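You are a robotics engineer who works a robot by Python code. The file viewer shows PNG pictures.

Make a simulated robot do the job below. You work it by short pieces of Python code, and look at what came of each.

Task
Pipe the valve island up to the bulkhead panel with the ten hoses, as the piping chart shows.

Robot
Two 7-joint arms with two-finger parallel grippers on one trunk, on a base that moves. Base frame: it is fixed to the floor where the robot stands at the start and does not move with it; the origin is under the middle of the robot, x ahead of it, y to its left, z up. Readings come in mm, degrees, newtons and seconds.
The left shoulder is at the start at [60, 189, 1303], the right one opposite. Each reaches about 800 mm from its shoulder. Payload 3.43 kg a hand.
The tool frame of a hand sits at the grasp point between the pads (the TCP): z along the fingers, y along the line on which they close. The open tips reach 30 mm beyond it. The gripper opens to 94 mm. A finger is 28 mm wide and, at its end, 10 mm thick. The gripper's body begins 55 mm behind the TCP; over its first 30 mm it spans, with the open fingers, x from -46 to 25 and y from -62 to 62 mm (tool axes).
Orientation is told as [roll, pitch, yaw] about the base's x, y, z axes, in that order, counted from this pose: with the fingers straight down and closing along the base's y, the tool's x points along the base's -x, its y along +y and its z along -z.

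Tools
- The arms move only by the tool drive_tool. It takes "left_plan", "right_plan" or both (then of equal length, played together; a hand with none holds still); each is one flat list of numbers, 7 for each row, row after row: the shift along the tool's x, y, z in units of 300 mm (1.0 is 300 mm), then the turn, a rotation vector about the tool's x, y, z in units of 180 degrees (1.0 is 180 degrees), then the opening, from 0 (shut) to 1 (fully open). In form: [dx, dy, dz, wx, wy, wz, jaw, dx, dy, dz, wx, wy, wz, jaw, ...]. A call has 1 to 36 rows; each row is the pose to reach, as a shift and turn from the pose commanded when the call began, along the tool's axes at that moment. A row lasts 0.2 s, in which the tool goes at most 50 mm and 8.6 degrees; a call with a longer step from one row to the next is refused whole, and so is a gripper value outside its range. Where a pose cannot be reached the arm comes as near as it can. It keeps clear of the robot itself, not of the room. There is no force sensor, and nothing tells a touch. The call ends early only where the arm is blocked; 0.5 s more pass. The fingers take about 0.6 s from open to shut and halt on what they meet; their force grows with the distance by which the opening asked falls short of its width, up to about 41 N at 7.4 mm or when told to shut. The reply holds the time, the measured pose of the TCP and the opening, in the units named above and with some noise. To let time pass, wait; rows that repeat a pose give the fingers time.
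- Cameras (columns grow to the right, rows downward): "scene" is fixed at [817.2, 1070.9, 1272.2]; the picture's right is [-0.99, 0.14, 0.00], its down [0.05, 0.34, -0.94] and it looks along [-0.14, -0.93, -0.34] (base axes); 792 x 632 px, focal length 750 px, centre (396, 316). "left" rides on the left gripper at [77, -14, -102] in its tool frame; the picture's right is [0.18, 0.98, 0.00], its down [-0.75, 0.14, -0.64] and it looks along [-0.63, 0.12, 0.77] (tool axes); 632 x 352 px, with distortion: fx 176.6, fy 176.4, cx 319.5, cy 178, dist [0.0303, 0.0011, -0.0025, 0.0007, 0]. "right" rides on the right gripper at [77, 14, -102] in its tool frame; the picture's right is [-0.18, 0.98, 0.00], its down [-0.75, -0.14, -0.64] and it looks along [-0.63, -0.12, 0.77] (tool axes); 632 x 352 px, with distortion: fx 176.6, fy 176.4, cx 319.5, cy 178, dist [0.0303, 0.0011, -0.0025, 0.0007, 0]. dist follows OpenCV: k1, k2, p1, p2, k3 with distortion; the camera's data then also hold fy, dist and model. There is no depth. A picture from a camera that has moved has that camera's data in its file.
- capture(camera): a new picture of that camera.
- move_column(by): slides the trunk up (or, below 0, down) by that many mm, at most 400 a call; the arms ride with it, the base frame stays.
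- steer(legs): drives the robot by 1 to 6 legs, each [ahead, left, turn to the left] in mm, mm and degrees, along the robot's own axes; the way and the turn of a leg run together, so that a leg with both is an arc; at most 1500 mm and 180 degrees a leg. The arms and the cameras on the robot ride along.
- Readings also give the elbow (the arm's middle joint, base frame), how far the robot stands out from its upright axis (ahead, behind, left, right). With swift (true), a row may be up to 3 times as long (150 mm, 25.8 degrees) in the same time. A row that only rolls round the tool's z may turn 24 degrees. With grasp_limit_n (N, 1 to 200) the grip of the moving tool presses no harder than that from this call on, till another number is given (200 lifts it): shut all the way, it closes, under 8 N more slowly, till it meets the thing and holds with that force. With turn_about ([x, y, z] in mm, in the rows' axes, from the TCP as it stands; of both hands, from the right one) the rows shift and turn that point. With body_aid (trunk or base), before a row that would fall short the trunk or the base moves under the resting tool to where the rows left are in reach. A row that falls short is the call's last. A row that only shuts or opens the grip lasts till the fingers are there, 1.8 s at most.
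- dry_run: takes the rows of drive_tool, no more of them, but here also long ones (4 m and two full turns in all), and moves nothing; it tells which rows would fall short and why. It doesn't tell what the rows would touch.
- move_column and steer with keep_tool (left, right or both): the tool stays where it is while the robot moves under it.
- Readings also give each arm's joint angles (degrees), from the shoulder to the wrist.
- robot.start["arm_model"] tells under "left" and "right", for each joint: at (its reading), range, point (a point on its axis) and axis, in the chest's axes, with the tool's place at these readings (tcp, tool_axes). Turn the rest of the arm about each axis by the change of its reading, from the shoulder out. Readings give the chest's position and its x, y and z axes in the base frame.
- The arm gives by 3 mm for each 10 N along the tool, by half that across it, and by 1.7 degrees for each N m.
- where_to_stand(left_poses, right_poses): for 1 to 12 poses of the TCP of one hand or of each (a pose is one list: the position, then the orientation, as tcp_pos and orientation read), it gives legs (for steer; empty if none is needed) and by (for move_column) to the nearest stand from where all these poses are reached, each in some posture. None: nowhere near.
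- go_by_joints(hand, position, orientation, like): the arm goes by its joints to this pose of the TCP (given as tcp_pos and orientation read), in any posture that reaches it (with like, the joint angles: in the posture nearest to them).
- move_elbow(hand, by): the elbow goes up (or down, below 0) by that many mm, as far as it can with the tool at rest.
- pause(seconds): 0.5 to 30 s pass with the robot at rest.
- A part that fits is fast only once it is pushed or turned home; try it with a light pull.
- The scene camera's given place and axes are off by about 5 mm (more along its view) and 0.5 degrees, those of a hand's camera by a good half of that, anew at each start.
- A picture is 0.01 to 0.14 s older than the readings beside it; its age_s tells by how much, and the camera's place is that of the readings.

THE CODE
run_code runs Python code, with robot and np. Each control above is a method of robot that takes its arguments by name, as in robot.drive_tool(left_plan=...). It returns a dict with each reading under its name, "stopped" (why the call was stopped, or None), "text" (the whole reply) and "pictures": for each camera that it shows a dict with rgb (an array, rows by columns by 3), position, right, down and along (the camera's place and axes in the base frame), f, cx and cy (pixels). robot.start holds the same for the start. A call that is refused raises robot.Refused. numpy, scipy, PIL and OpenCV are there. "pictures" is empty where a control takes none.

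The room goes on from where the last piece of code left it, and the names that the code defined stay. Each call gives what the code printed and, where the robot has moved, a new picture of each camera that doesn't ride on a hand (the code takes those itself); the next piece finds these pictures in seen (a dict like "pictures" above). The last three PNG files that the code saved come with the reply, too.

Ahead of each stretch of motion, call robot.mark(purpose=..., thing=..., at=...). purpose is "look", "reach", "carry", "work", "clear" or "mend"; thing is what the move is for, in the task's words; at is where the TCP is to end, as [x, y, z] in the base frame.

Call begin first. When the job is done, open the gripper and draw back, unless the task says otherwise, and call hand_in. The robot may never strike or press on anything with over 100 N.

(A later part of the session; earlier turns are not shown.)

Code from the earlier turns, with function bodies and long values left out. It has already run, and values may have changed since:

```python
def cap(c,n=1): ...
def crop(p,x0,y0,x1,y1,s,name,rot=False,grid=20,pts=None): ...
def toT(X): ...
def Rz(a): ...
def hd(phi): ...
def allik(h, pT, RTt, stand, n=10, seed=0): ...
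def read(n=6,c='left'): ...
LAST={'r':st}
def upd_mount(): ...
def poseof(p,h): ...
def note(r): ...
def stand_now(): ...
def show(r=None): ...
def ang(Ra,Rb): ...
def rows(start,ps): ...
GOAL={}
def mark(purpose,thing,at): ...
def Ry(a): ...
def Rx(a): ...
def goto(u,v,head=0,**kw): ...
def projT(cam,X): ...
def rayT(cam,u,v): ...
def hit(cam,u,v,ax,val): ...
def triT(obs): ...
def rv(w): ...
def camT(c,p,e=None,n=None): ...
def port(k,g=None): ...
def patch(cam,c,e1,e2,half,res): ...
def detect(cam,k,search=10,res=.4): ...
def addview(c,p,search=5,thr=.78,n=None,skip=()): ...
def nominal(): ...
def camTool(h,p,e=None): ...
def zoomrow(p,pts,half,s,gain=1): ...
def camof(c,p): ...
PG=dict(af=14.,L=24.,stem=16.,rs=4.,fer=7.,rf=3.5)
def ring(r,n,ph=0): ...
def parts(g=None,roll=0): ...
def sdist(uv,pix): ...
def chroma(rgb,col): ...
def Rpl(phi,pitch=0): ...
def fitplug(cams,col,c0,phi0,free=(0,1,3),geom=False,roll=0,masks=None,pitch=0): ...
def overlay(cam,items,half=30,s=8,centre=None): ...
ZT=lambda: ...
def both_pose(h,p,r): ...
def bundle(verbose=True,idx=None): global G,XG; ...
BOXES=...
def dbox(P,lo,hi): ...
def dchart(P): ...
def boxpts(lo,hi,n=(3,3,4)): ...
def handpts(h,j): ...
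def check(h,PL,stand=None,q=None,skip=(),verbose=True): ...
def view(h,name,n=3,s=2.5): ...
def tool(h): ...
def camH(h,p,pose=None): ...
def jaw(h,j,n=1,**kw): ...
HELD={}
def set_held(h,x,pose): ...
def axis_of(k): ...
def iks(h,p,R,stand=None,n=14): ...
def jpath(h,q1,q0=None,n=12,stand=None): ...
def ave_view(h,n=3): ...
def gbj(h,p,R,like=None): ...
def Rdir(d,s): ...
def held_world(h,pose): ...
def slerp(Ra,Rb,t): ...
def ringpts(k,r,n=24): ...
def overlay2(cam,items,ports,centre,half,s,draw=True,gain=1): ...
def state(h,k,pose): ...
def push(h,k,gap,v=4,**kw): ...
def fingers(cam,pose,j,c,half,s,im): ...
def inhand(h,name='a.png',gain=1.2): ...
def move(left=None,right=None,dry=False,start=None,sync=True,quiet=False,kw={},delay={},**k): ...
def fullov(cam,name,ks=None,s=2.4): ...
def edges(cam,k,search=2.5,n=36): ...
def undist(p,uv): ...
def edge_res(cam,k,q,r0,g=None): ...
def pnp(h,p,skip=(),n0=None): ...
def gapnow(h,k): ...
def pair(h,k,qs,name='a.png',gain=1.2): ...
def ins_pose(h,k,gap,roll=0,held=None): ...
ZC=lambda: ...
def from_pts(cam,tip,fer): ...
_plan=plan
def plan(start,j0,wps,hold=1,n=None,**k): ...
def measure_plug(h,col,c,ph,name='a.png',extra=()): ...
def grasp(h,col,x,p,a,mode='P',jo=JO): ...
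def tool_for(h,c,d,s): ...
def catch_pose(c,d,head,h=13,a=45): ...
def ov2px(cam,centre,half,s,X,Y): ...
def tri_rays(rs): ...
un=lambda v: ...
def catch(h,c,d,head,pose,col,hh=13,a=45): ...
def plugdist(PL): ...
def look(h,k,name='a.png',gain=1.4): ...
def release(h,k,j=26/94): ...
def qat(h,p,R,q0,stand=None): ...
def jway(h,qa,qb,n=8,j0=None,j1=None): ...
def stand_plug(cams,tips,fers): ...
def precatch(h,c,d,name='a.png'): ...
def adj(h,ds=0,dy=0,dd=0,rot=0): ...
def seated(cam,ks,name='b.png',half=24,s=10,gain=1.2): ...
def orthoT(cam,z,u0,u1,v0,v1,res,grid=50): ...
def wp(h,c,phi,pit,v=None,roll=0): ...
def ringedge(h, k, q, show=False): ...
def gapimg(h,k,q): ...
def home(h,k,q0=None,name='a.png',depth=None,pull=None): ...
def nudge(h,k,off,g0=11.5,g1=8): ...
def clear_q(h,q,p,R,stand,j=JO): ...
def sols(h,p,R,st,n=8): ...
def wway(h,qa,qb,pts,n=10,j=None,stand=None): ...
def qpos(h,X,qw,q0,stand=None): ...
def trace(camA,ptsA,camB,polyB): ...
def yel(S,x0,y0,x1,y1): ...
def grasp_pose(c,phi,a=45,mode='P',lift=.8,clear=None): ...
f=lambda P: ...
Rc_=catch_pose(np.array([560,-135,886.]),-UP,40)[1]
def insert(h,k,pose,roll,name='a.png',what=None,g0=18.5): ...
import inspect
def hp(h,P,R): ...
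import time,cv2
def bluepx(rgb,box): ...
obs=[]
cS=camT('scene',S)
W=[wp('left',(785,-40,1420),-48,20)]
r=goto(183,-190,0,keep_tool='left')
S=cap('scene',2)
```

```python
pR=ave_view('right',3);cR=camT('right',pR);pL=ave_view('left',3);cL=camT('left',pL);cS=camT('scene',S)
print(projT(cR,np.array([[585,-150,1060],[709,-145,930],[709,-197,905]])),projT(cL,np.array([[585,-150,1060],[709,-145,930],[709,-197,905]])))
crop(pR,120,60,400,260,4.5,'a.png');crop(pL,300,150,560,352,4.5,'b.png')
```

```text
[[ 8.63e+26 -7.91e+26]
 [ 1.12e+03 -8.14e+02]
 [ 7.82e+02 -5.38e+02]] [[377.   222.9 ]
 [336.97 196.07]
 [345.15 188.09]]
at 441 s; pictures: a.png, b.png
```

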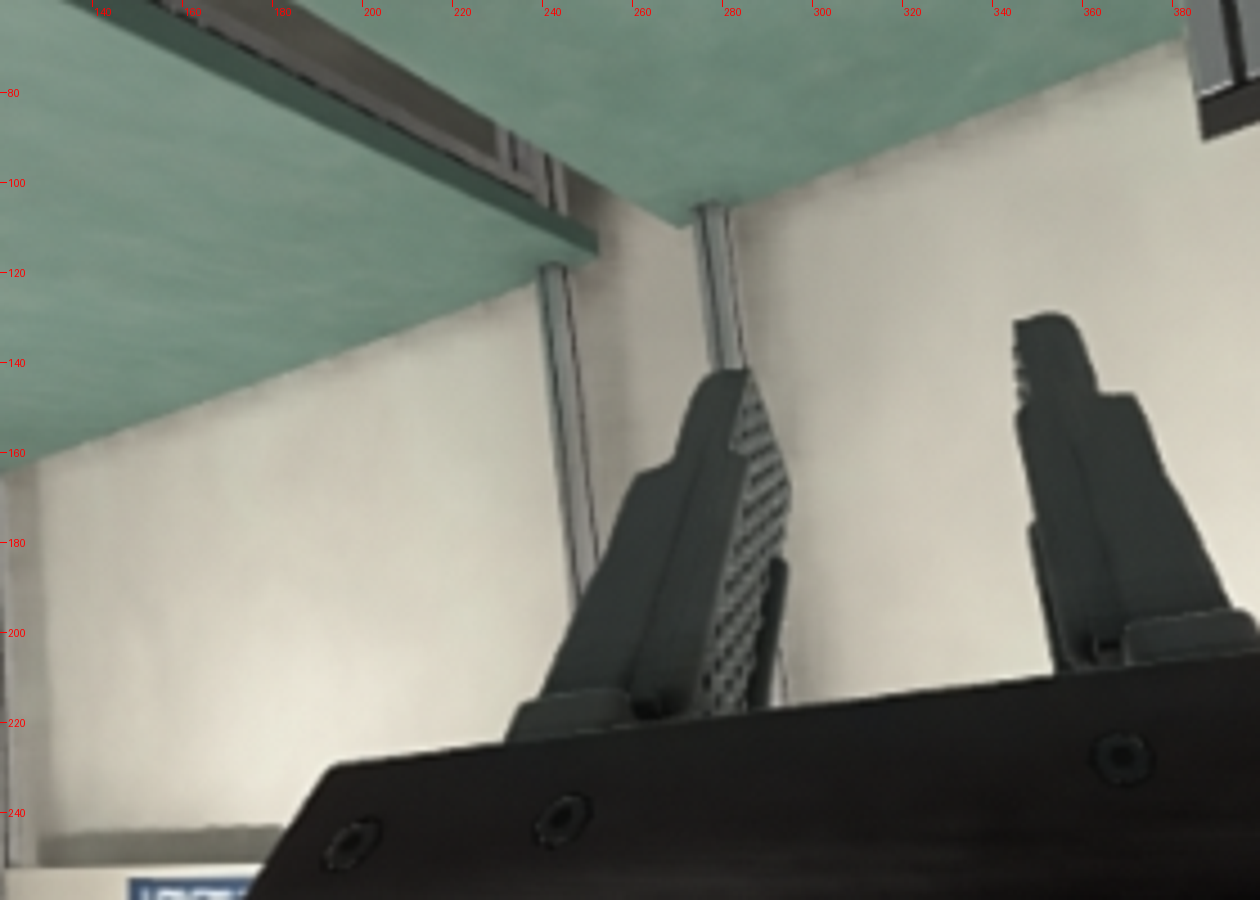

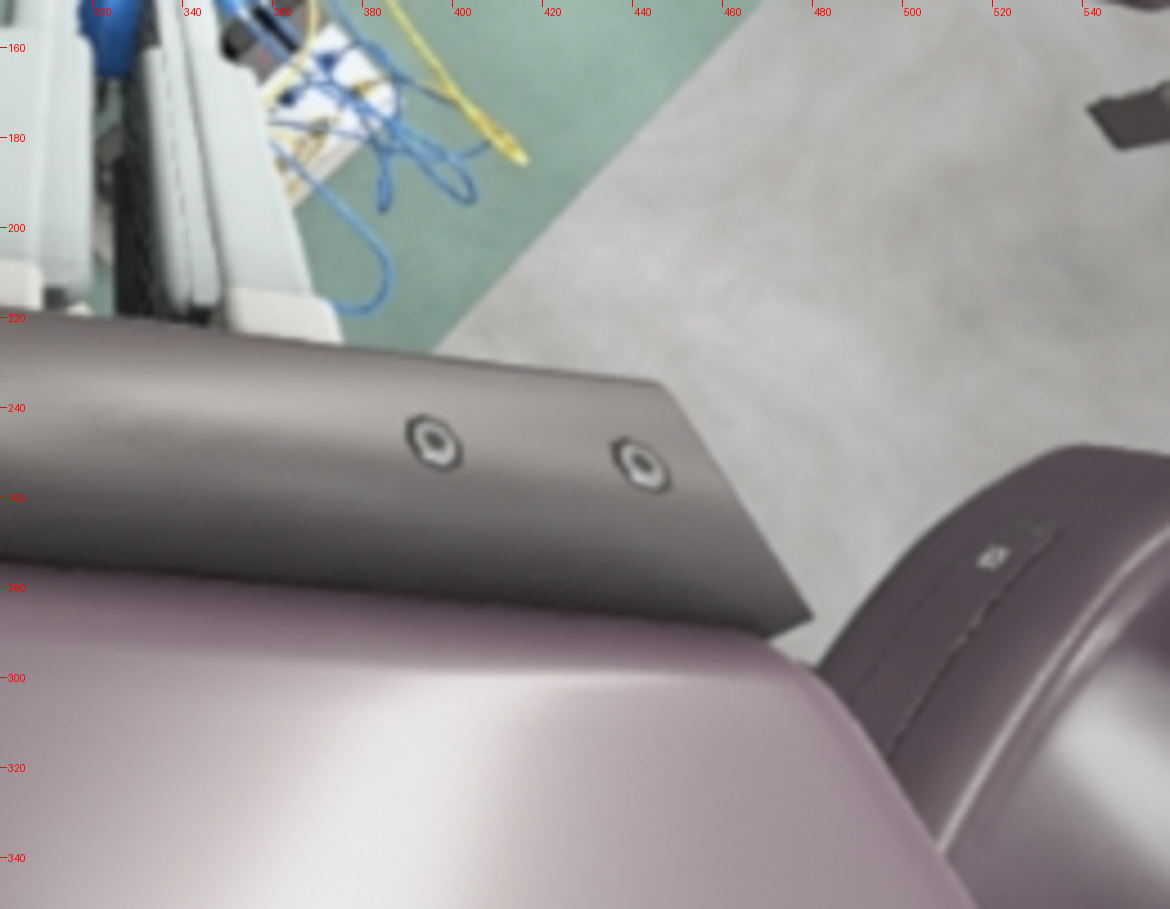

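```python
for a,b in (((433,192),(381,217.5)),((433,192),(384,214)),((413,177),(385,206)),((413,177),(381,201)),((420,207),(374,218))):
    print(triT([(cS,*a),(cL,*b)]))
cH,RH=held_world('left',tool('left'));print(cH,RH[:,0])
for v in (-10,0,10): print(hit(cS,367.5,285,1,v))
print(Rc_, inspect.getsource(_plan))
```

```text
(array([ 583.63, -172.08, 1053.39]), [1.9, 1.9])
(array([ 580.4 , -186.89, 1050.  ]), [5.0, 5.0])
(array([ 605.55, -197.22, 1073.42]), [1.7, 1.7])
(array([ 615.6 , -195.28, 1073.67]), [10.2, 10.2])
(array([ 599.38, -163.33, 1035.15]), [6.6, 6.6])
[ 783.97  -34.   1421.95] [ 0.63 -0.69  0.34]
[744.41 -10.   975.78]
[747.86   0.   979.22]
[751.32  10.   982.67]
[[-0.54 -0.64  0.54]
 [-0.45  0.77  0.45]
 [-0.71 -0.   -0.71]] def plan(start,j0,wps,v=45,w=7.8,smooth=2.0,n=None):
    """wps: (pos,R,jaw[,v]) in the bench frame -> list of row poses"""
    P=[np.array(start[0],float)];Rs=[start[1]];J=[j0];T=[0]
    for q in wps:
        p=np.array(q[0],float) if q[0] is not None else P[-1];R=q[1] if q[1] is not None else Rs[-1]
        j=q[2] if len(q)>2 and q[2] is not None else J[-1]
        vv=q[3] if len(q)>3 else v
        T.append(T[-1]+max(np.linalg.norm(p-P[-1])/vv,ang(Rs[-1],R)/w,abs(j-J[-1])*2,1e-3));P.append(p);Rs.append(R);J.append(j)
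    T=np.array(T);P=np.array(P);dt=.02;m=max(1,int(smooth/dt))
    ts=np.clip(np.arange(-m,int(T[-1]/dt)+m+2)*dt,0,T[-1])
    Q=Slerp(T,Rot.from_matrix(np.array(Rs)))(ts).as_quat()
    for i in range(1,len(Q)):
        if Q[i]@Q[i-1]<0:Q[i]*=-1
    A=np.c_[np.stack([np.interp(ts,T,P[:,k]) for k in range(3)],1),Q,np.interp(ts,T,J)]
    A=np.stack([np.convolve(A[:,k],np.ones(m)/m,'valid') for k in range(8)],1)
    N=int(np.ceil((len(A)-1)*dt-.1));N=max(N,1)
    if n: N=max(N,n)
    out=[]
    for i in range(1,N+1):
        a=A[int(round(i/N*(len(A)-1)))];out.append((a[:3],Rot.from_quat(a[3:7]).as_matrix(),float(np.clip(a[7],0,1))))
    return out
at 441 s; pictures: none, as the robot has not moved
```

```python
offs=np.array([37,-34,0]);drop=443
fp=[(702,-80,975),(620,-95,950),(553,-122,915),(548,-185,885),(560,-232,872),(562,-234,857)]
WL=[wp('left',np.array(f)+offs+[0,0,drop],-48,20,v) for f,v in zip(fp,(38,38,36,30,22,8))]
WR=[((540,-400,1190),Rc_,45/94),((512,-352,1060),Rc_,45/94),((505,-312,965),Rc_,45/94)]
mark('carry','blue hose, free plug to the bench in front of the valve island',WL[-1][0])
PL=move(left=WL,right=WR,dry=True,smooth=6.2)
qs=check('left',PL['left']);print(np.round(qs[::3]).astype(int));qs=check('right',PL['right']);print(np.round(qs[::3]).astype(int))
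```

```text
21 rows: every row is in reach
left ik worst 0.3 end q [ -29    2    9  130  -54  -19 -140] near: []
[[  14   31  -13   88 -125  -58  -85]
 [  10   25  -12   97 -124  -53  -86]
 [   4   11   -9  116 -117  -44  -93]
 [  -6    0   -5  133 -104  -33 -104]
 [ -20   -1    0  137  -80  -23 -120]
 [ -27    2    7  132  -60  -19 -135]
 [ -29    2    9  130  -55  -19 -139]]
right ik worst 0.2 end q [ 10  39  69  98 -37 -64 -21] near: []
[[ 15  -9  34 126   0 -16   0]
 [ 18  -8  33 129 -23 -21  14]
 [ 25  -3  30 135 -53 -32  21]
 [ 29   4  34 134 -67 -41  11]
 [ 26  13  50 125 -58 -49  -9]
 [ 16  28  65 108 -43 -59 -21]
 [ 10  38  69  98 -37 -63 -21]]
at 441 s; pictures: scene
```

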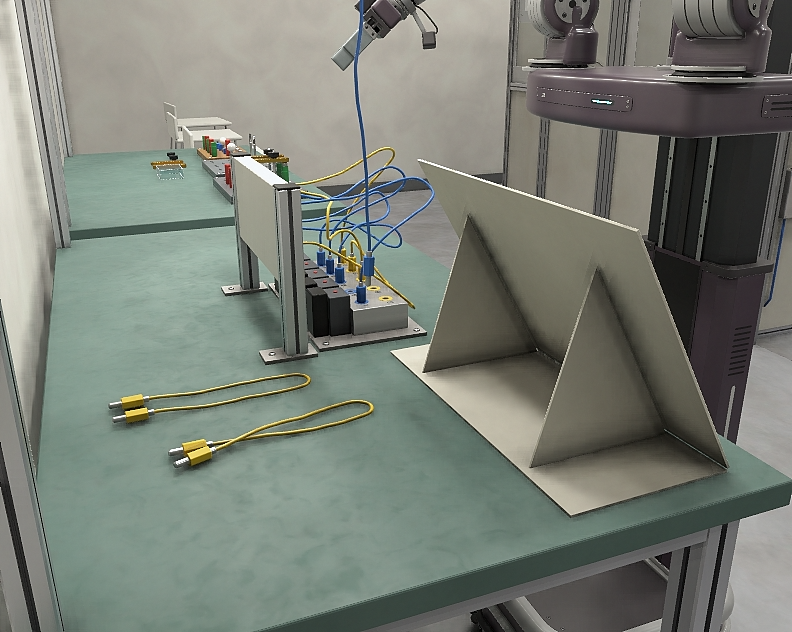

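```python
fpz=np.array([held_world('left',a[:2])[0]-offs-[0,0,drop] for a in PL['left']]);print(np.round(fpz))
ok=all(f[0]<566 for f in fpz if -200<f[1]<-150) and all(f[1]<-72 for f in fpz if f[0]<670)
print(ok)
if ok:
    r=move(left=WL,right=WR,smooth=6.2,hold=3)
    S=cap('scene',4);cS=camT('scene',S);pR=ave_view('right',3);cR=camT('right',pR)
    crop(S,395,255,450,315,14,'a.png',grid=5);crop(pR,280,85,380,165,9,'b.png',grid=10)
```

```text
[[ 746.   -3.  979.]
 [ 741.  -10.  978.]
 [ 733.  -23.  978.]
 [ 721.  -36.  975.]
 [ 702.  -51.  971.]
 [ 679.  -67.  965.]
 [ 651.  -84.  956.]
 [ 623. -100.  945.]
 [ 599. -114.  933.]
 [ 579. -130.  920.]
 [ 565. -148.  908.]
 [ 557. -168.  896.]
 [ 554. -188.  886.]
 [ 555. -205.  878.]
 [ 557. -218.  871.]
 [ 559. -226.  866.]
 [ 561. -232.  862.]
 [ 562. -234.  859.]
 [ 562. -234.  858.]
 [ 562. -234.  857.]
 [ 562. -234.  857.]]
True
left t 446.5 rows 23 err [-0.8  -1.02 -0.56] ang 0.17 w 11.8 q [ -30   -2   15  126  -55  -18 -139]
right t 446.5 rows 23 err [ 1.69 -0.04 -0.7 ] ang 0.36 w 45.1 q [ 11  39  68  99 -37 -64 -22]
at 447 s; pictures: scene, a.png, b.png
```

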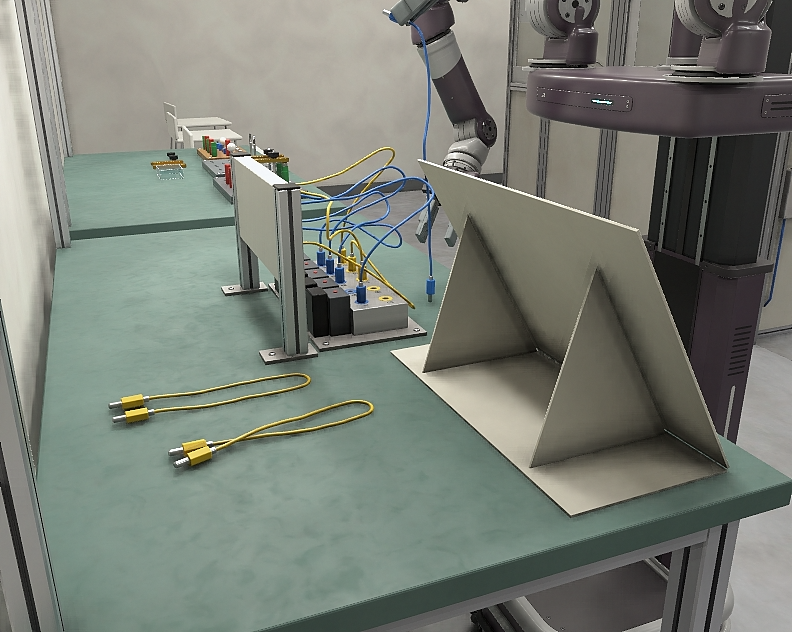

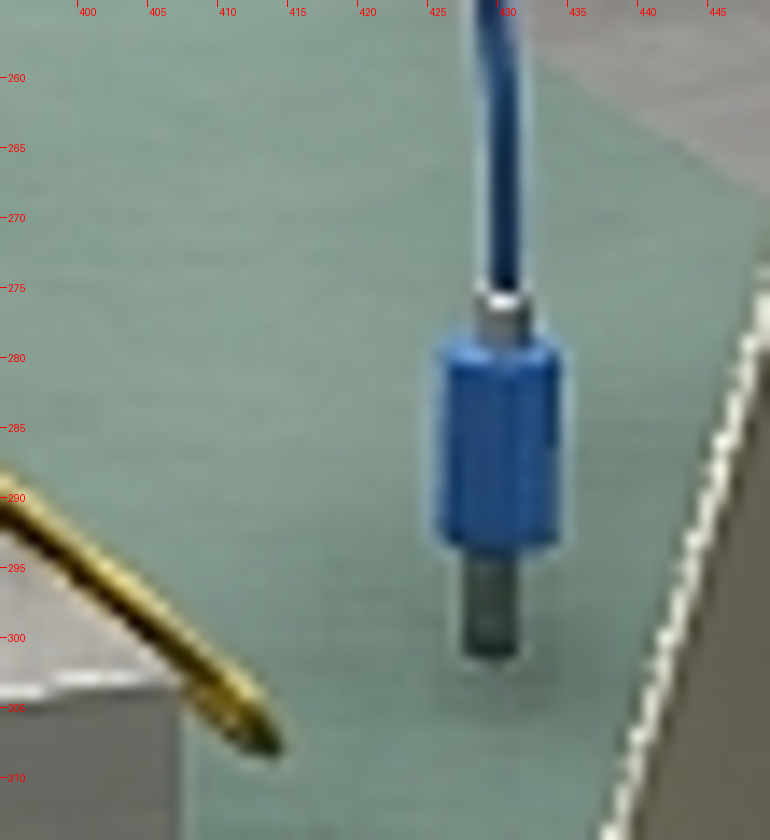

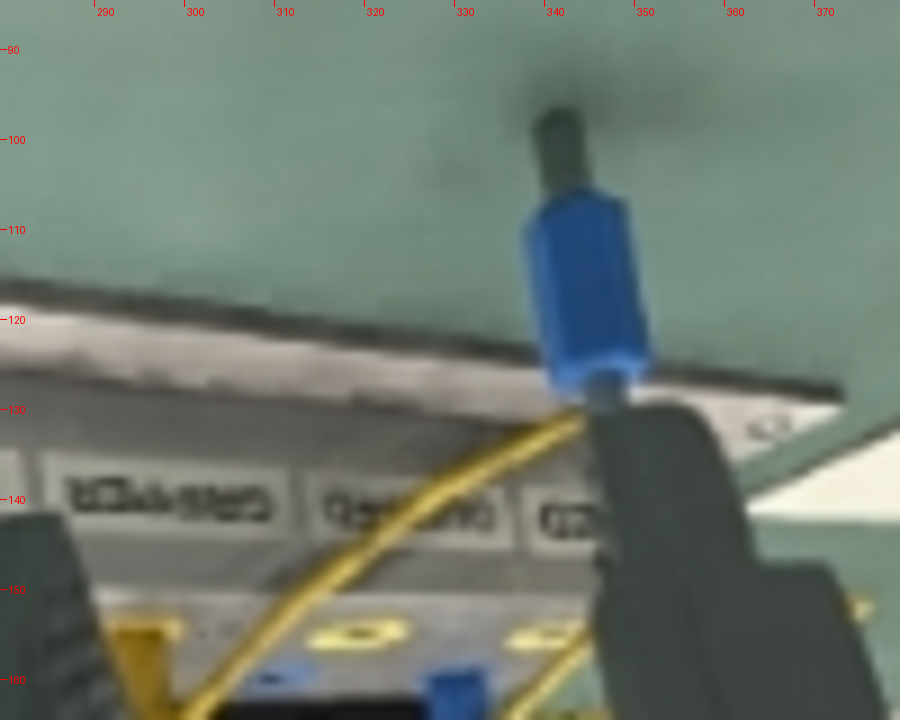

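```python
print(triT([(cS,429.5,301),(cR,341.2,98.2)]),triT([(cS,430.2,279.3),(cR,346,126)]))
for i in range(4):
    p=robot.capture(camera='right')['pictures']['right'];print(np.round(bluepx(p['rgb'],(310,90,380,135)),2))
print(PG)
```

```text
(array([ 562.54, -225.07,  860.86]), [0.8, 0.8]) (array([ 561.33, -225.33,  898.36]), [0.5, 0.5])
[344.52 117.09 203.  ]
[344.52 117.13 199.  ]
[344.5  117.05 206.  ]
[344.52 117.09 203.  ]
{'af': 13.2, 'L': 23.0, 'stem': 15.7, 'rs': 3.3, 'fer': 7.3, 'rf': 3.1}
at 447 s; pictures: none, as the robot has not moved
```

```python
t_,_=triT([(cS,429.5,301),(cR,341.2,98.2)]);f_,_=triT([(cS,430.2,279.3),(cR,346,126)]);db=un(t_-f_);cb=(t_+f_)/2-db*7.85;print(cb,db)
HC=36;pc,Rk=catch_pose(cb,db,HC)
WR=[(pc-42*hd(HC)+[0,0,10],Rk,40/94)]
PL=move(right=WR,dry=True);check('right',PL['right'])
mark('reach','blue hose, free plug',pc)
r=move(right=WR,hold=2)
p,cam,pose,cS=precatch('right',cb,db)
```

```text
[ 561.68 -225.25  887.45] [ 0.03  0.01 -1.  ]
5 rows: every row is in reach
right ik worst 0.3 end q [-12  51  69  86 -17 -72 -12] near: []
right t 448.5 rows 6 err [-1.37 -0.01 -0.88] ang 0.37 w 40.7 q [-12  50  70  87 -18 -72 -12]
(0.04, array([-0.  , -0.01, -0.02, -0.  ,  0.  , -0.  ,  0.  ,  0.  ]))
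at 449 s; pictures: scene, a.png
```

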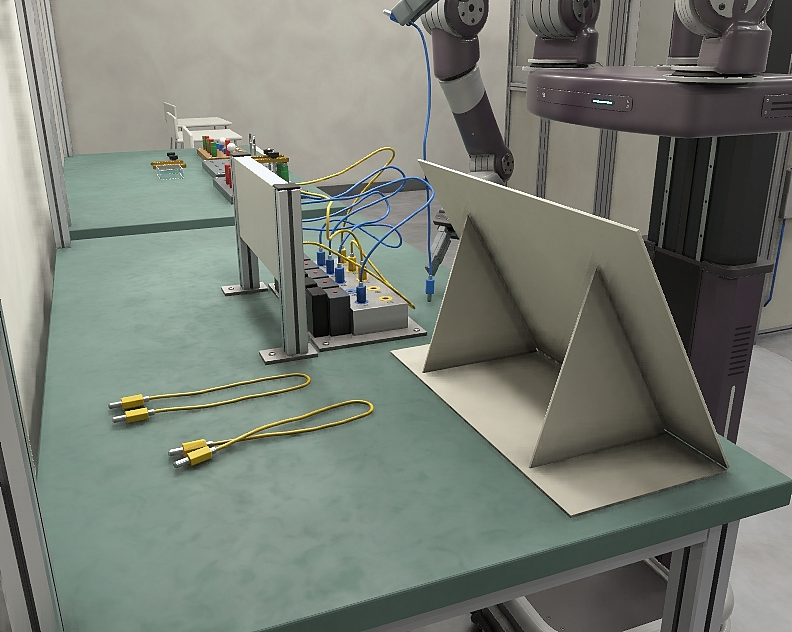

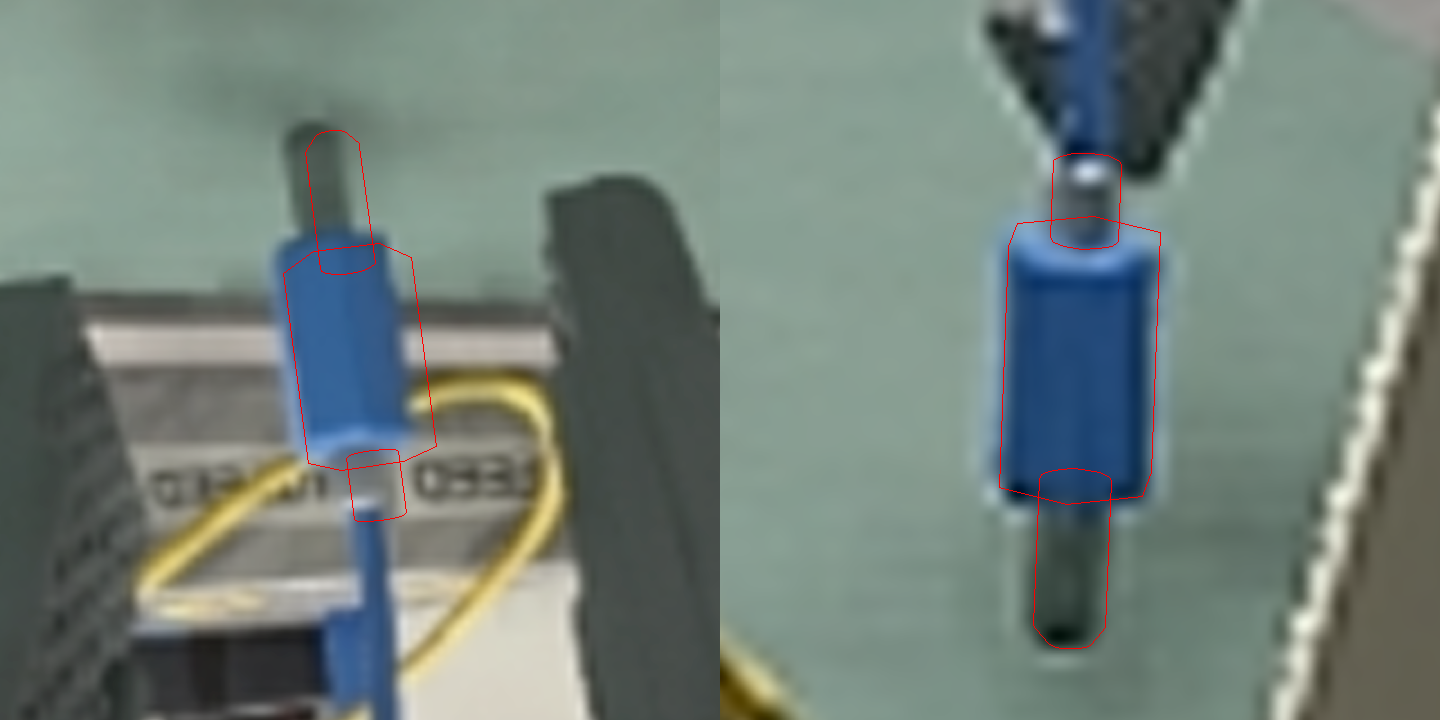

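```python
def corr(cams,c,offs):
    return triT([(cm,*(projT(cm,np.array([c]))[0]+np.array(o))) for cm,o in zip(cams,offs)])
c2,e=corr([cam,cS],cb,[(-18/9,-10/9),(-3/18,5/18)]);print(c2,e,c2-cb)
catch('right',c2,db,HC,pose,'blue');print(HELD['right'])
```

```text
[ 560.99 -227.79  886.29] [0.2, 0.2] [-0.69 -2.54 -1.17]
right t 450.3 rows 5 err [0.73 0.62 1.62] ang 0.32 w 27.5 q [-16  53  65  82 -16 -66  -8]
right width 13.0 None
[ 3.23 -0.02 27.47] [ 0.71 -0.    0.71]
{'c': array([ 3.23,  0.  , 27.47]), 'd': array([0.71, 0.  , 0.71]), 'col': 'blue'}
at 451 s; pictures: scene, a.png
```

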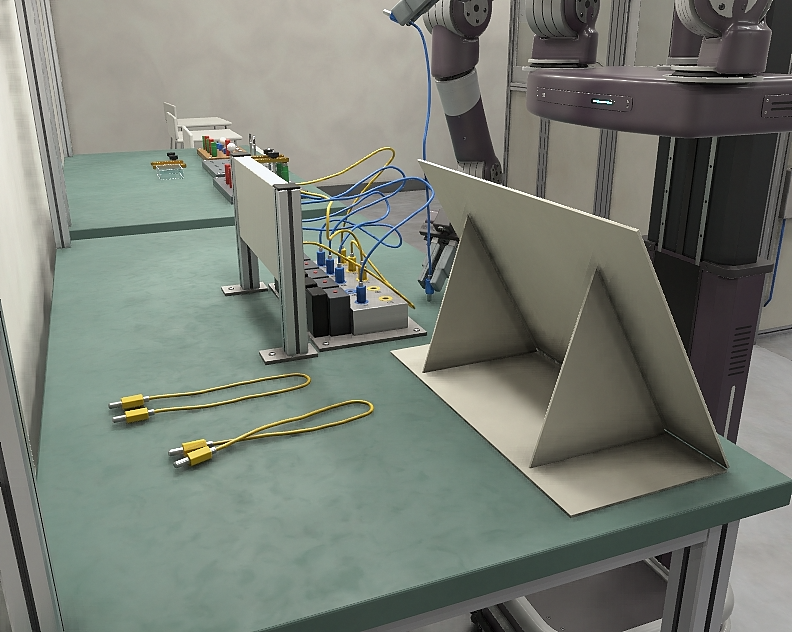

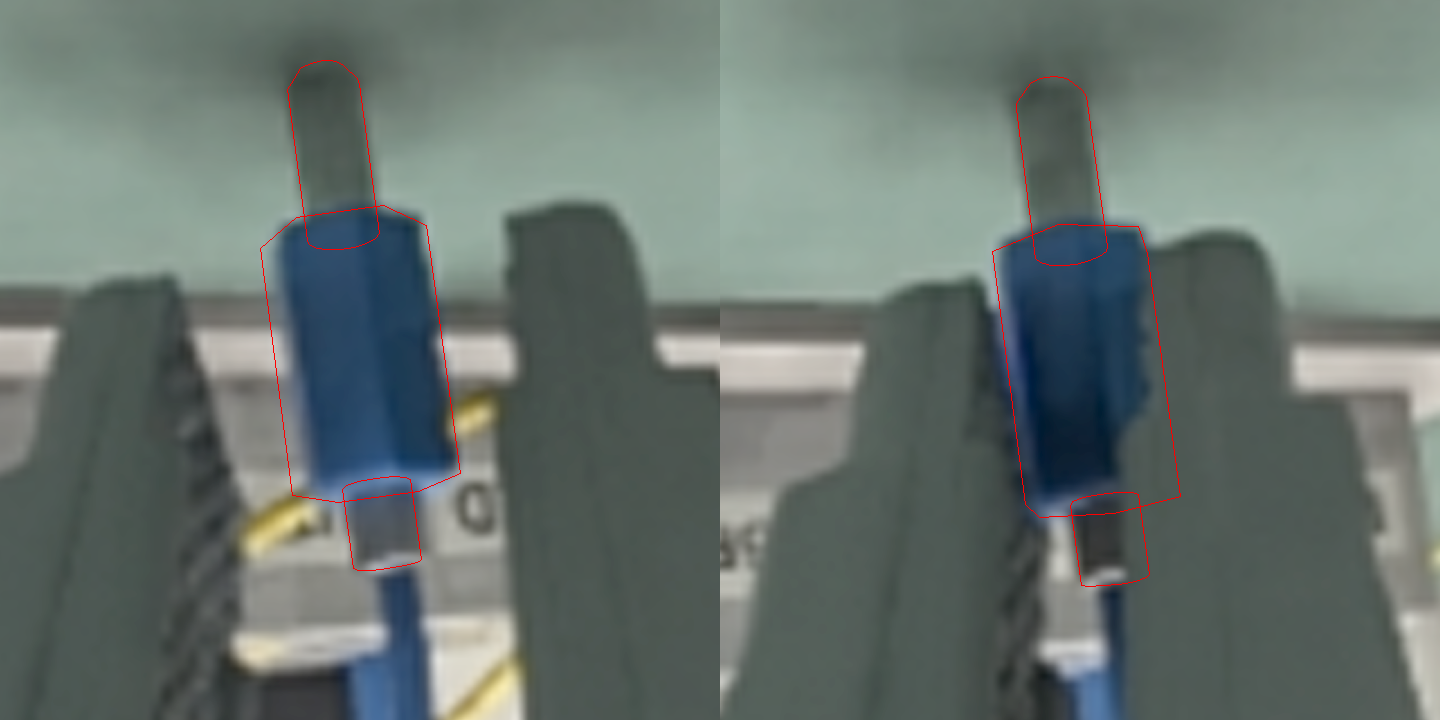

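```python
print(port('A2'),port('P6'))
RL=0
def tip_pose(h,k,tip,roll):
    P,R=ins_pose(h,k,26,roll);t0=port(k)-axis_of(k)*(26-PG['stem']);return P+np.array(tip,float)-t0,R
pa=port('A2')
WR=[(GOAL['right'][0]+[0,0,25],GOAL['right'][1],0.,30),(*tip_pose('right','A2',(600,-226,940),-14),0.),(*tip_pose('right','A2',(655,-216,945),RL),0.,35),(*tip_pose('right','A2',(686,-213,925),RL),0.,25),(*tip_pose('right','A2',(pa[0]-6,pa[1]-14,917),RL),0.,12)]
WL=[wp('left',(625,-268,1305),-48,20),wp('left',(725,-255,1290),-42,20)]
PL=move(left=WL,right=WR,dry=True,smooth=2.5)
qs=check('left',PL['left']);print(np.round(qs[::3]).astype(int));qs=check('right',PL['right']);print(np.round(qs[::3]).astype(int));print(plugdist(PL))
for a,b in zip(PL['left'],PL['right']): print(np.round(held_world('left',a[:2])[0]),np.round(held_world('right',b[:2])[0]))
```

```text
[ 708.53 -196.81  905.55] [ 810.87 -144.06  988.93]
12 rows: every row is in reach
left ik worst 0.3 end q [ -21   21    5  109  -74  -18 -121] near: []
[[ -29   -1   14  126  -57  -19 -137]
 [ -26    5   11  123  -63  -19 -132]
 [ -22   15    7  114  -70  -19 -125]
 [ -21   20    5  110  -73  -18 -121]]
right ik worst 0.1 end q [-29  50  46  77  33 -39  -5] near: [(('fing', 'table'), 24, 0)]
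[[-16  52  65  83 -15 -66  -8]
 [-26  39  62  93   4 -59   1]
 [-31  42  51  86  31 -44  -1]
 [-29  50  46  77  33 -39  -5]]
[411, 398, 376, 356, 341, 333, 334, 340, 346, 349, 349, 349]
[ 600. -269. 1301.] [ 561. -227.  893.]
[ 606. -268. 1302.] [ 565. -227.  908.]
[ 616. -268. 1302.] [ 575. -227.  930.]
[ 631. -266. 1301.] [ 589. -226.  949.]
[ 651. -264. 1300.] [ 609. -224.  963.]
[ 672. -262. 1298.] [ 634. -220.  969.]
[ 692. -259. 1295.] [ 660. -216.  965.]
[ 706. -257. 1293.] [ 680. -213.  956.]
[ 717. -256. 1291.] [ 694. -212.  948.]
[ 723. -255. 1290.] [ 700. -211.  945.]
[ 725. -255. 1290.] [ 703. -211.  944.]
[ 725. -255. 1290.] [ 703. -211.  944.]
at 451 s; pictures: scene
```

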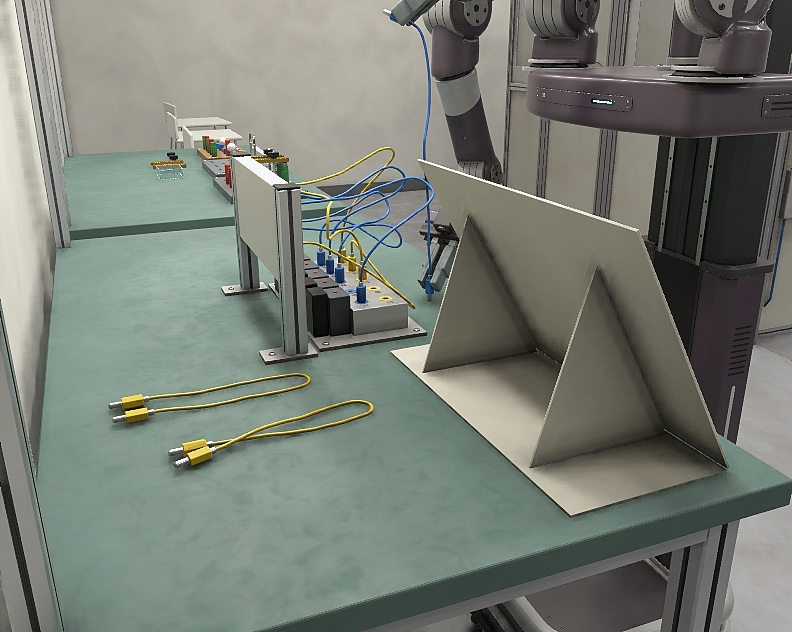

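```python
WL=[wp('left',(602,-270,1322),-48,20,30),wp('left',(640,-270,1368),-48,20),wp('left',(695,-262,1370),-45,20,35),wp('left',(725,-255,1345),-42,20,25),wp('left',(738,-250,1335),-42,20,12)]
PL=move(left=WL,right=WR,dry=True,smooth=2.5)
qs=check('left',PL['left']);print(np.round(qs[::3]).astype(int));print(plugdist(PL))
if PL['ok'] and max(plugdist(PL))<420:
    mark('carry','blue hose plug to OUTFEED port A',ins_pose('right','A2',26,RL)[0])
    r=move(left=WL,right=WR,smooth=2.5,hold=2)
    p,cam,pose=look('right','A2');S=cap('scene',3);crop(S,290,150,450,320,6,'b.png',grid=10)
```

```text
12 rows: every row is in reach
left ik worst 0.2 end q [ -19   24   -7  110 -102  -19  -92] near: []
[[ -29   -1   13  127  -58  -18 -135]
 [ -25   10   -7  124  -99  -18  -95]
 [ -21   20   -9  113 -108  -19  -86]
 [ -19   24   -8  110 -102  -18  -92]]
[415, 413, 413, 414, 410, 401, 396, 394, 394, 394, 394, 394]
left t 453.7 rows 13 err [ 0.95 -0.34 -0.57] ang 0.29 w 11.8 q [ -20   23   -6  109 -102  -18  -92]
right t 453.7 rows 13 err [-0.05 -0.09 -0.46] ang 0.22 w 13.0 q [-29  50  47  78  32 -40  -4]
pnp ({'A2': 36, 'B1': 30, 'B2': 36, 'P6': 36}, 0.1, array([-0.81, -0.55, -0.55, -0.01,  0.11, -0.06, -0.06, -0.21]))
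{'gap': 25.87, 'tipoff': array([ -7.05, -14.75,   0.  ]), 'tilt': 0.21}
at 454 s; pictures: scene, a.png, b.png
```

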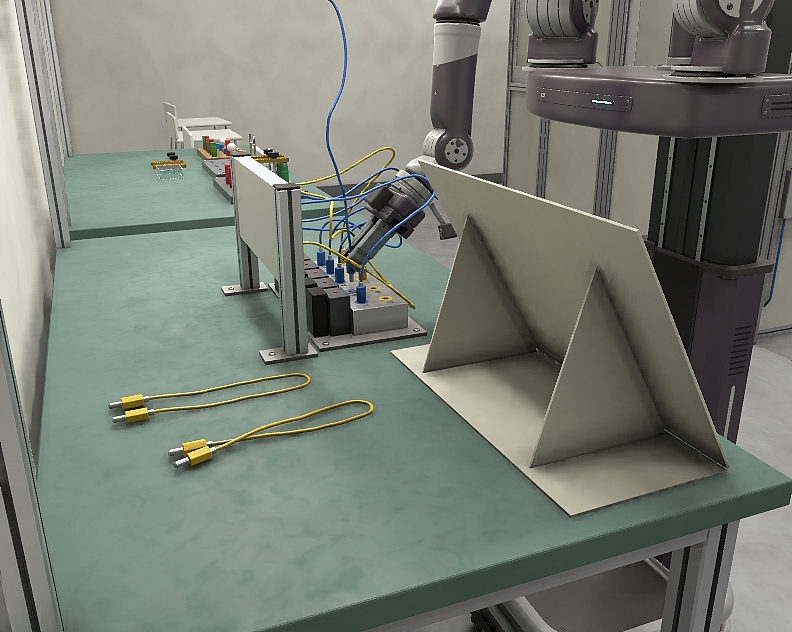

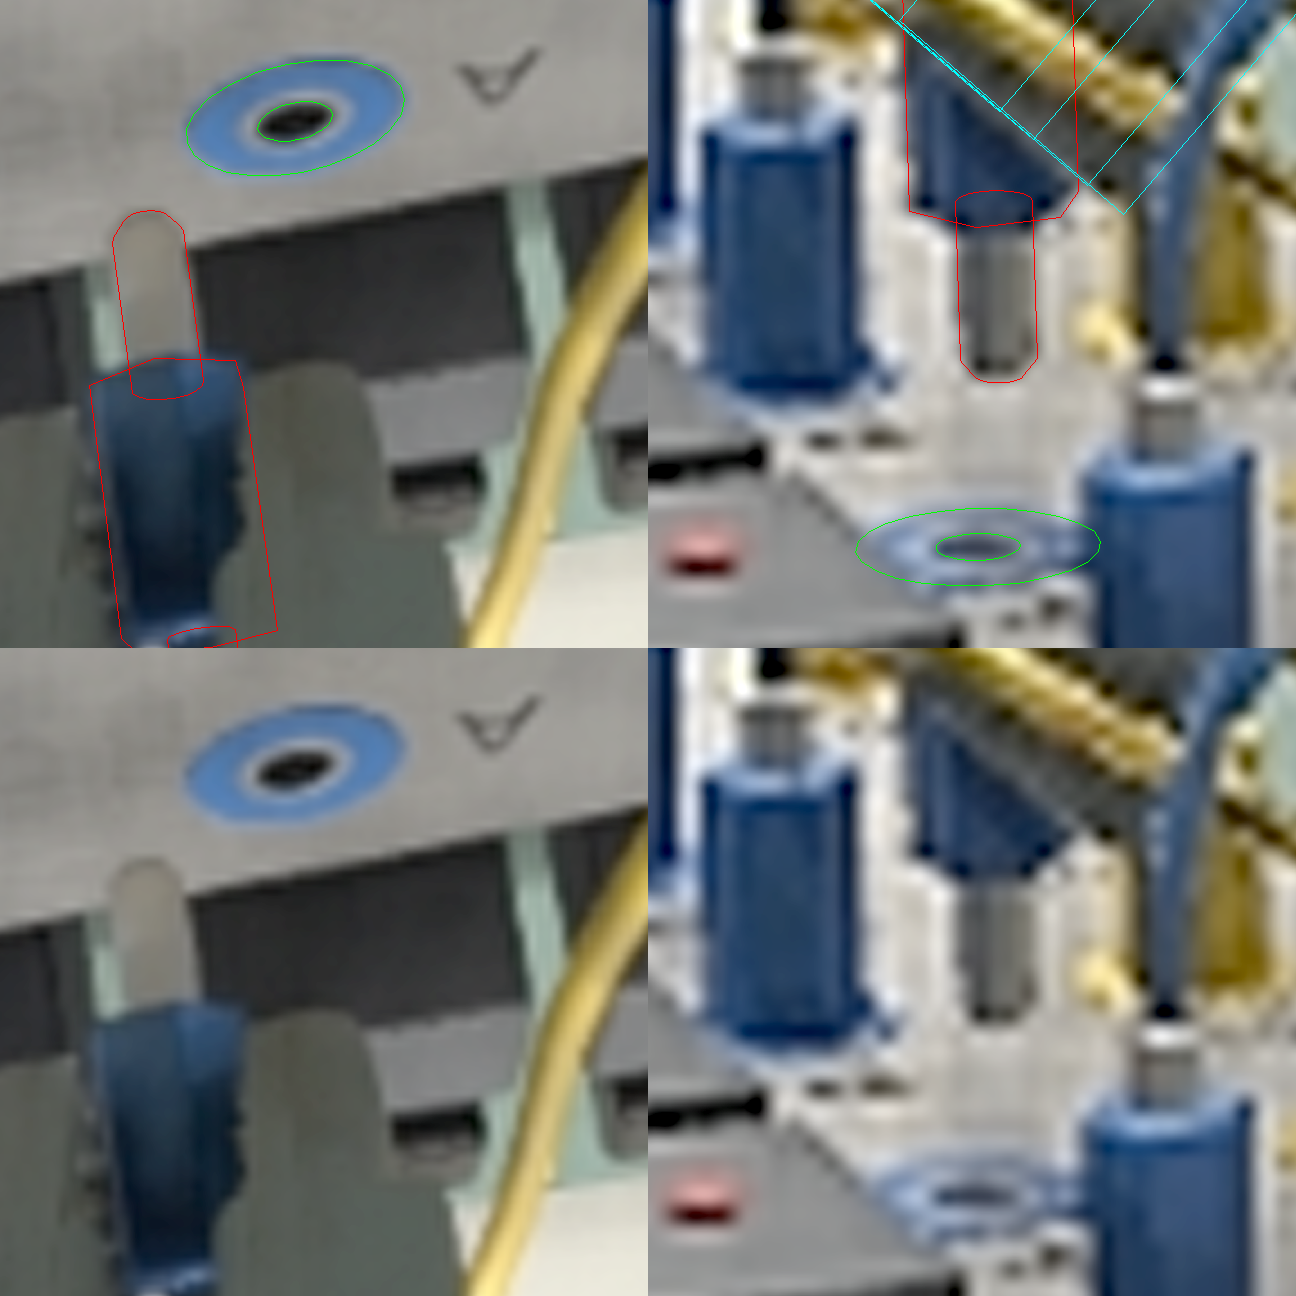

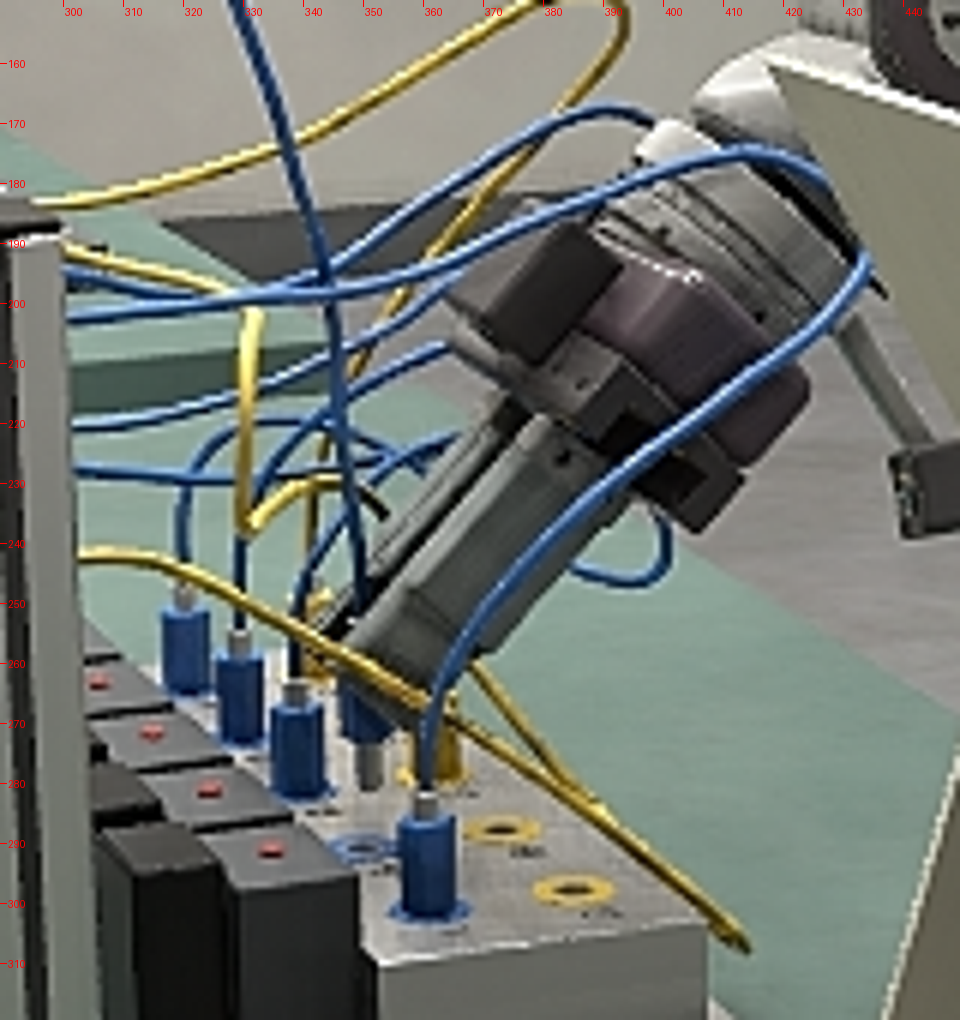

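```python
Pa,Ra=ins_pose('right','A2',24,RL)
r=move(right=[(Pa,Ra,0.,8)],left=[wp('left',(738,-232,1285),-40,20)],start={'right':pose,'left':GOAL['left']},smooth=1.5)
q=gapnow('right','A2')
ok=insert('right','A2',q[2],RL,what='blue hose plug into OUTFEED port A');print(ok)
S=cap('scene',3);crop(S,290,150,450,320,6,'b.png',grid=10)
```

```text
left t 455.6 rows 5 err [-0.14 -0.76 -1.37] ang 0.27 w 11.8 q [ -18   21    5  110  -72  -18 -123]
right t 455.6 rows 5 err [ 0.48  0.04 -1.02] ang 0.42 w 13.0 q [-30  52  45  75  35 -39  -6]
   cmd gap 24.0 {'gap': 22.49, 'tipoff': array([ 0.22, -0.26,  0.  ]), 'tilt': 0.22} rings 3 0.07 reading 23.06
   cmd gap 18.5 {'gap': 19.35, 'tipoff': array([0.51, 0.75, 0.  ]), 'tilt': 0.22} rings 3 0.13 reading 20.17
   cmd gap 9.0 {'gap': 11.02, 'tipoff': array([0.41, 0.21, 0.  ]), 'tilt': 0.08} rings 3 0.15 reading 11.76
   cmd gap -7.25 {'gap': 0.25, 'tipoff': array([0.43, 0.18, 0.  ]), 'tilt': 0.69} rings 2 0.23 reading 0.29
   cmd gap 2.0 {'gap': 0.37, 'tipoff': array([0.23, 0.18, 0.  ]), 'tilt': 0.21} rings 2 0.22 reading 0.86
pulled: moved 0.12 t 460.2 ring edge [0.53, 0.72]
True
at 460 s; pictures: scene, a.png, b.png
```

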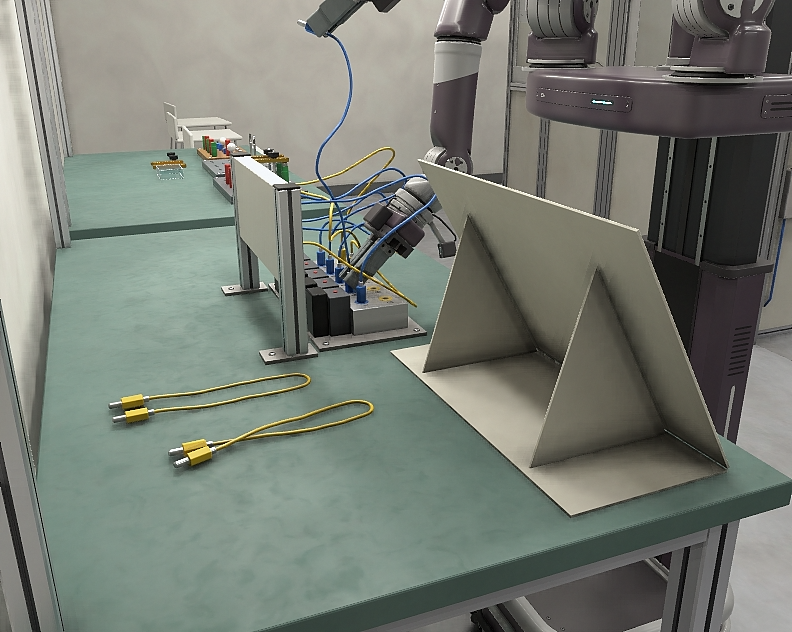

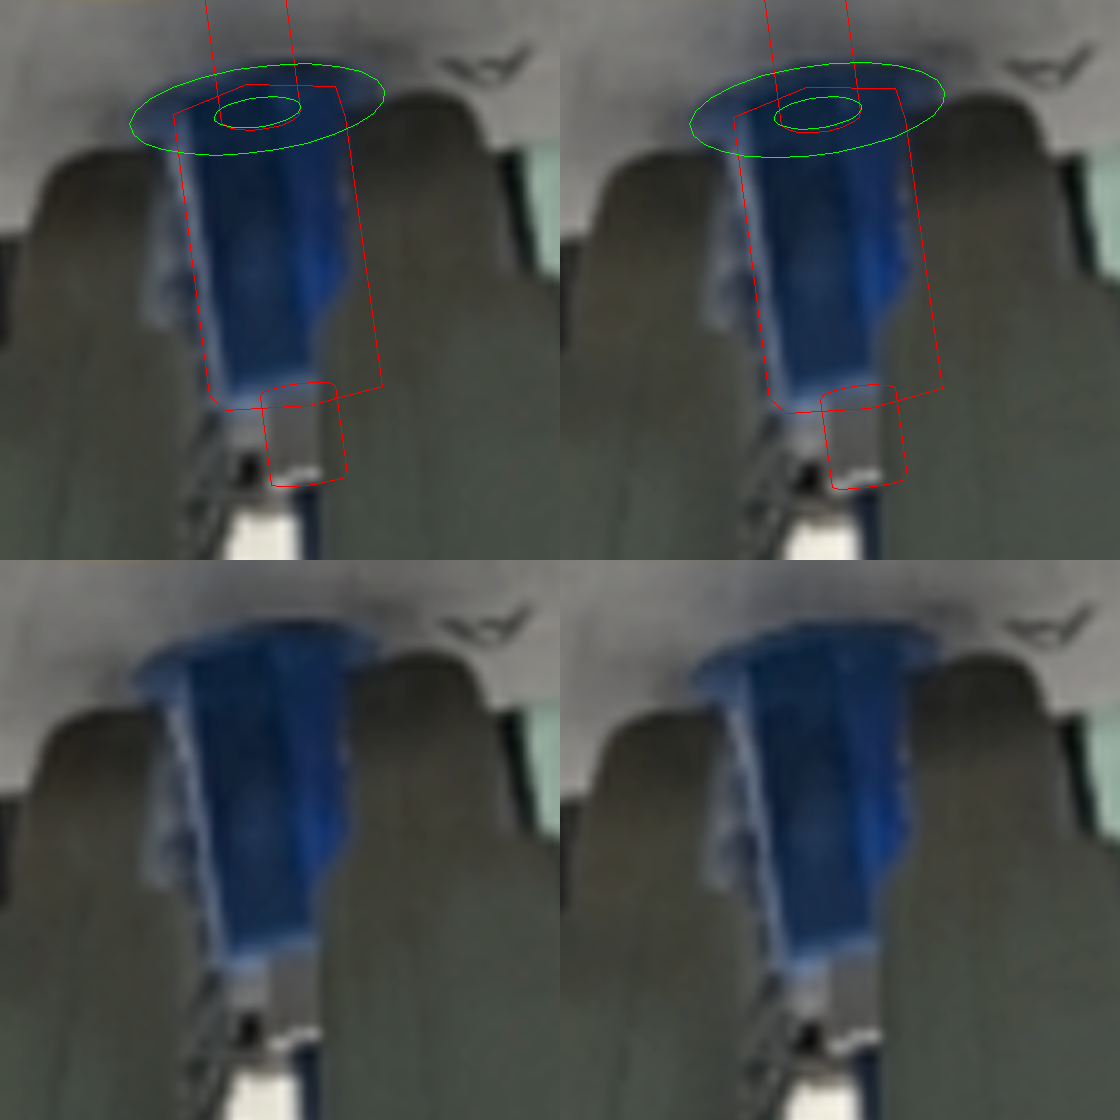

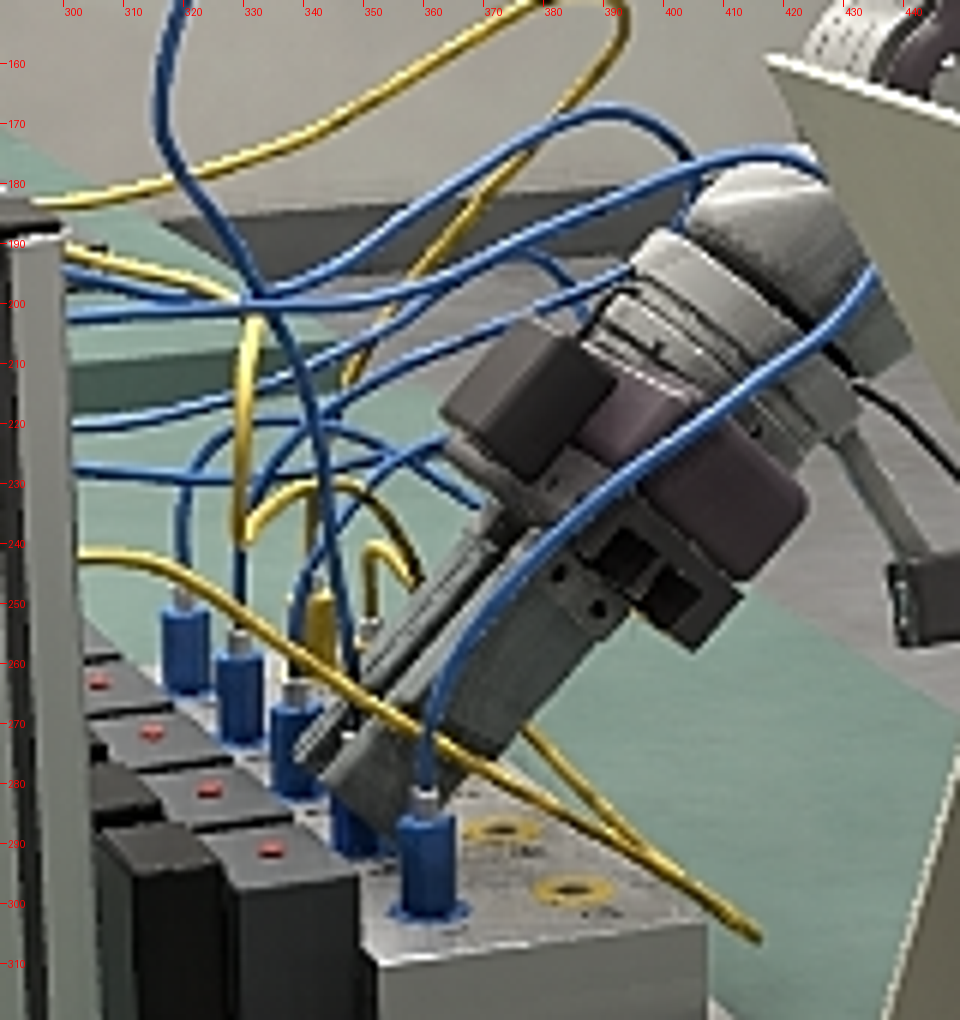

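```python
print(BOXES)
cS=camT('scene',S)
for v in(-134,-150): print(hit(cS,330.5,203,1,v),hit(cS,330,239,1,v))
st=stand_now();qa=np.array(LAST['r']['left_joint angles'],float)
for roll in(-5,0,5,10,15):
    P,R=ins_pose('left','P6',28,roll);print('P6',roll,[s for s in sols('left',P,R,st) if s[0][4]<20])
for roll in(0,10,20):
    P,R=ins_pose('left','P6',36,roll);P=P+[0,38,0];print('side',roll,[s for s in sols('left',P,R,st) if s[0][4]<20])
```

```text
{'table': ([440, -900, 700], [1150, 400, 859.8]), 'plate': ([624, -408, 800], [797, -90, 866]), 'block': ([646, -385, 800], [728, -113, 906]), 'sol': ([728, -380, 800], [790, -118, 931]), 'panel': ([812, -385, 955], [840, -113, 1090]), 'postL': ([808, -112, 800], [846, -75, 1093]), 'postR': ([811, -422, 800], [849, -386, 1093]), 'wall': ([1140, -2000, 0], [1500, 2000, 3000])}
[ 753.18 -134.   1058.2 ] [ 755.78 -134.   1007.49]
[ 748.49 -150.   1054.72] [ 751.14 -150.   1003.19]
P6 -5 [([-18, 44, 45, 63, -128, 7, -34], (20, 'arm/chart'))]
P6 0 [([-20, 50, 31, 73, -116, 12, -47], (28, 'fing/postL'))]
P6 5 [([-22, 60, 12, 85, -109, 16, -54], (28, 'fing/postL'))]
P6 10 [([-24, 45, 50, 52, -73, 21, -92], (28, 'fing/postL'))]
P6 15 [([-26, 76, -16, 96, -91, 25, -73], (29, 'fing/postL'))]
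side 0 [([-15, 43, 43, 70, -129, 10, -38], (4, 'arm/chart'))]
side 10 [([-20, 33, 78, 29, -59, 22, -111], (22, 'body/chart')), ([-20, 56, 18, 85, -111, 20, -56], (22, 'body/chart'))]
side 20 [([-24, 79, -22, 103, -97, 29, -70], (32, 'body/chart'))]
at 460 s; pictures: none, as the robot has not moved
```

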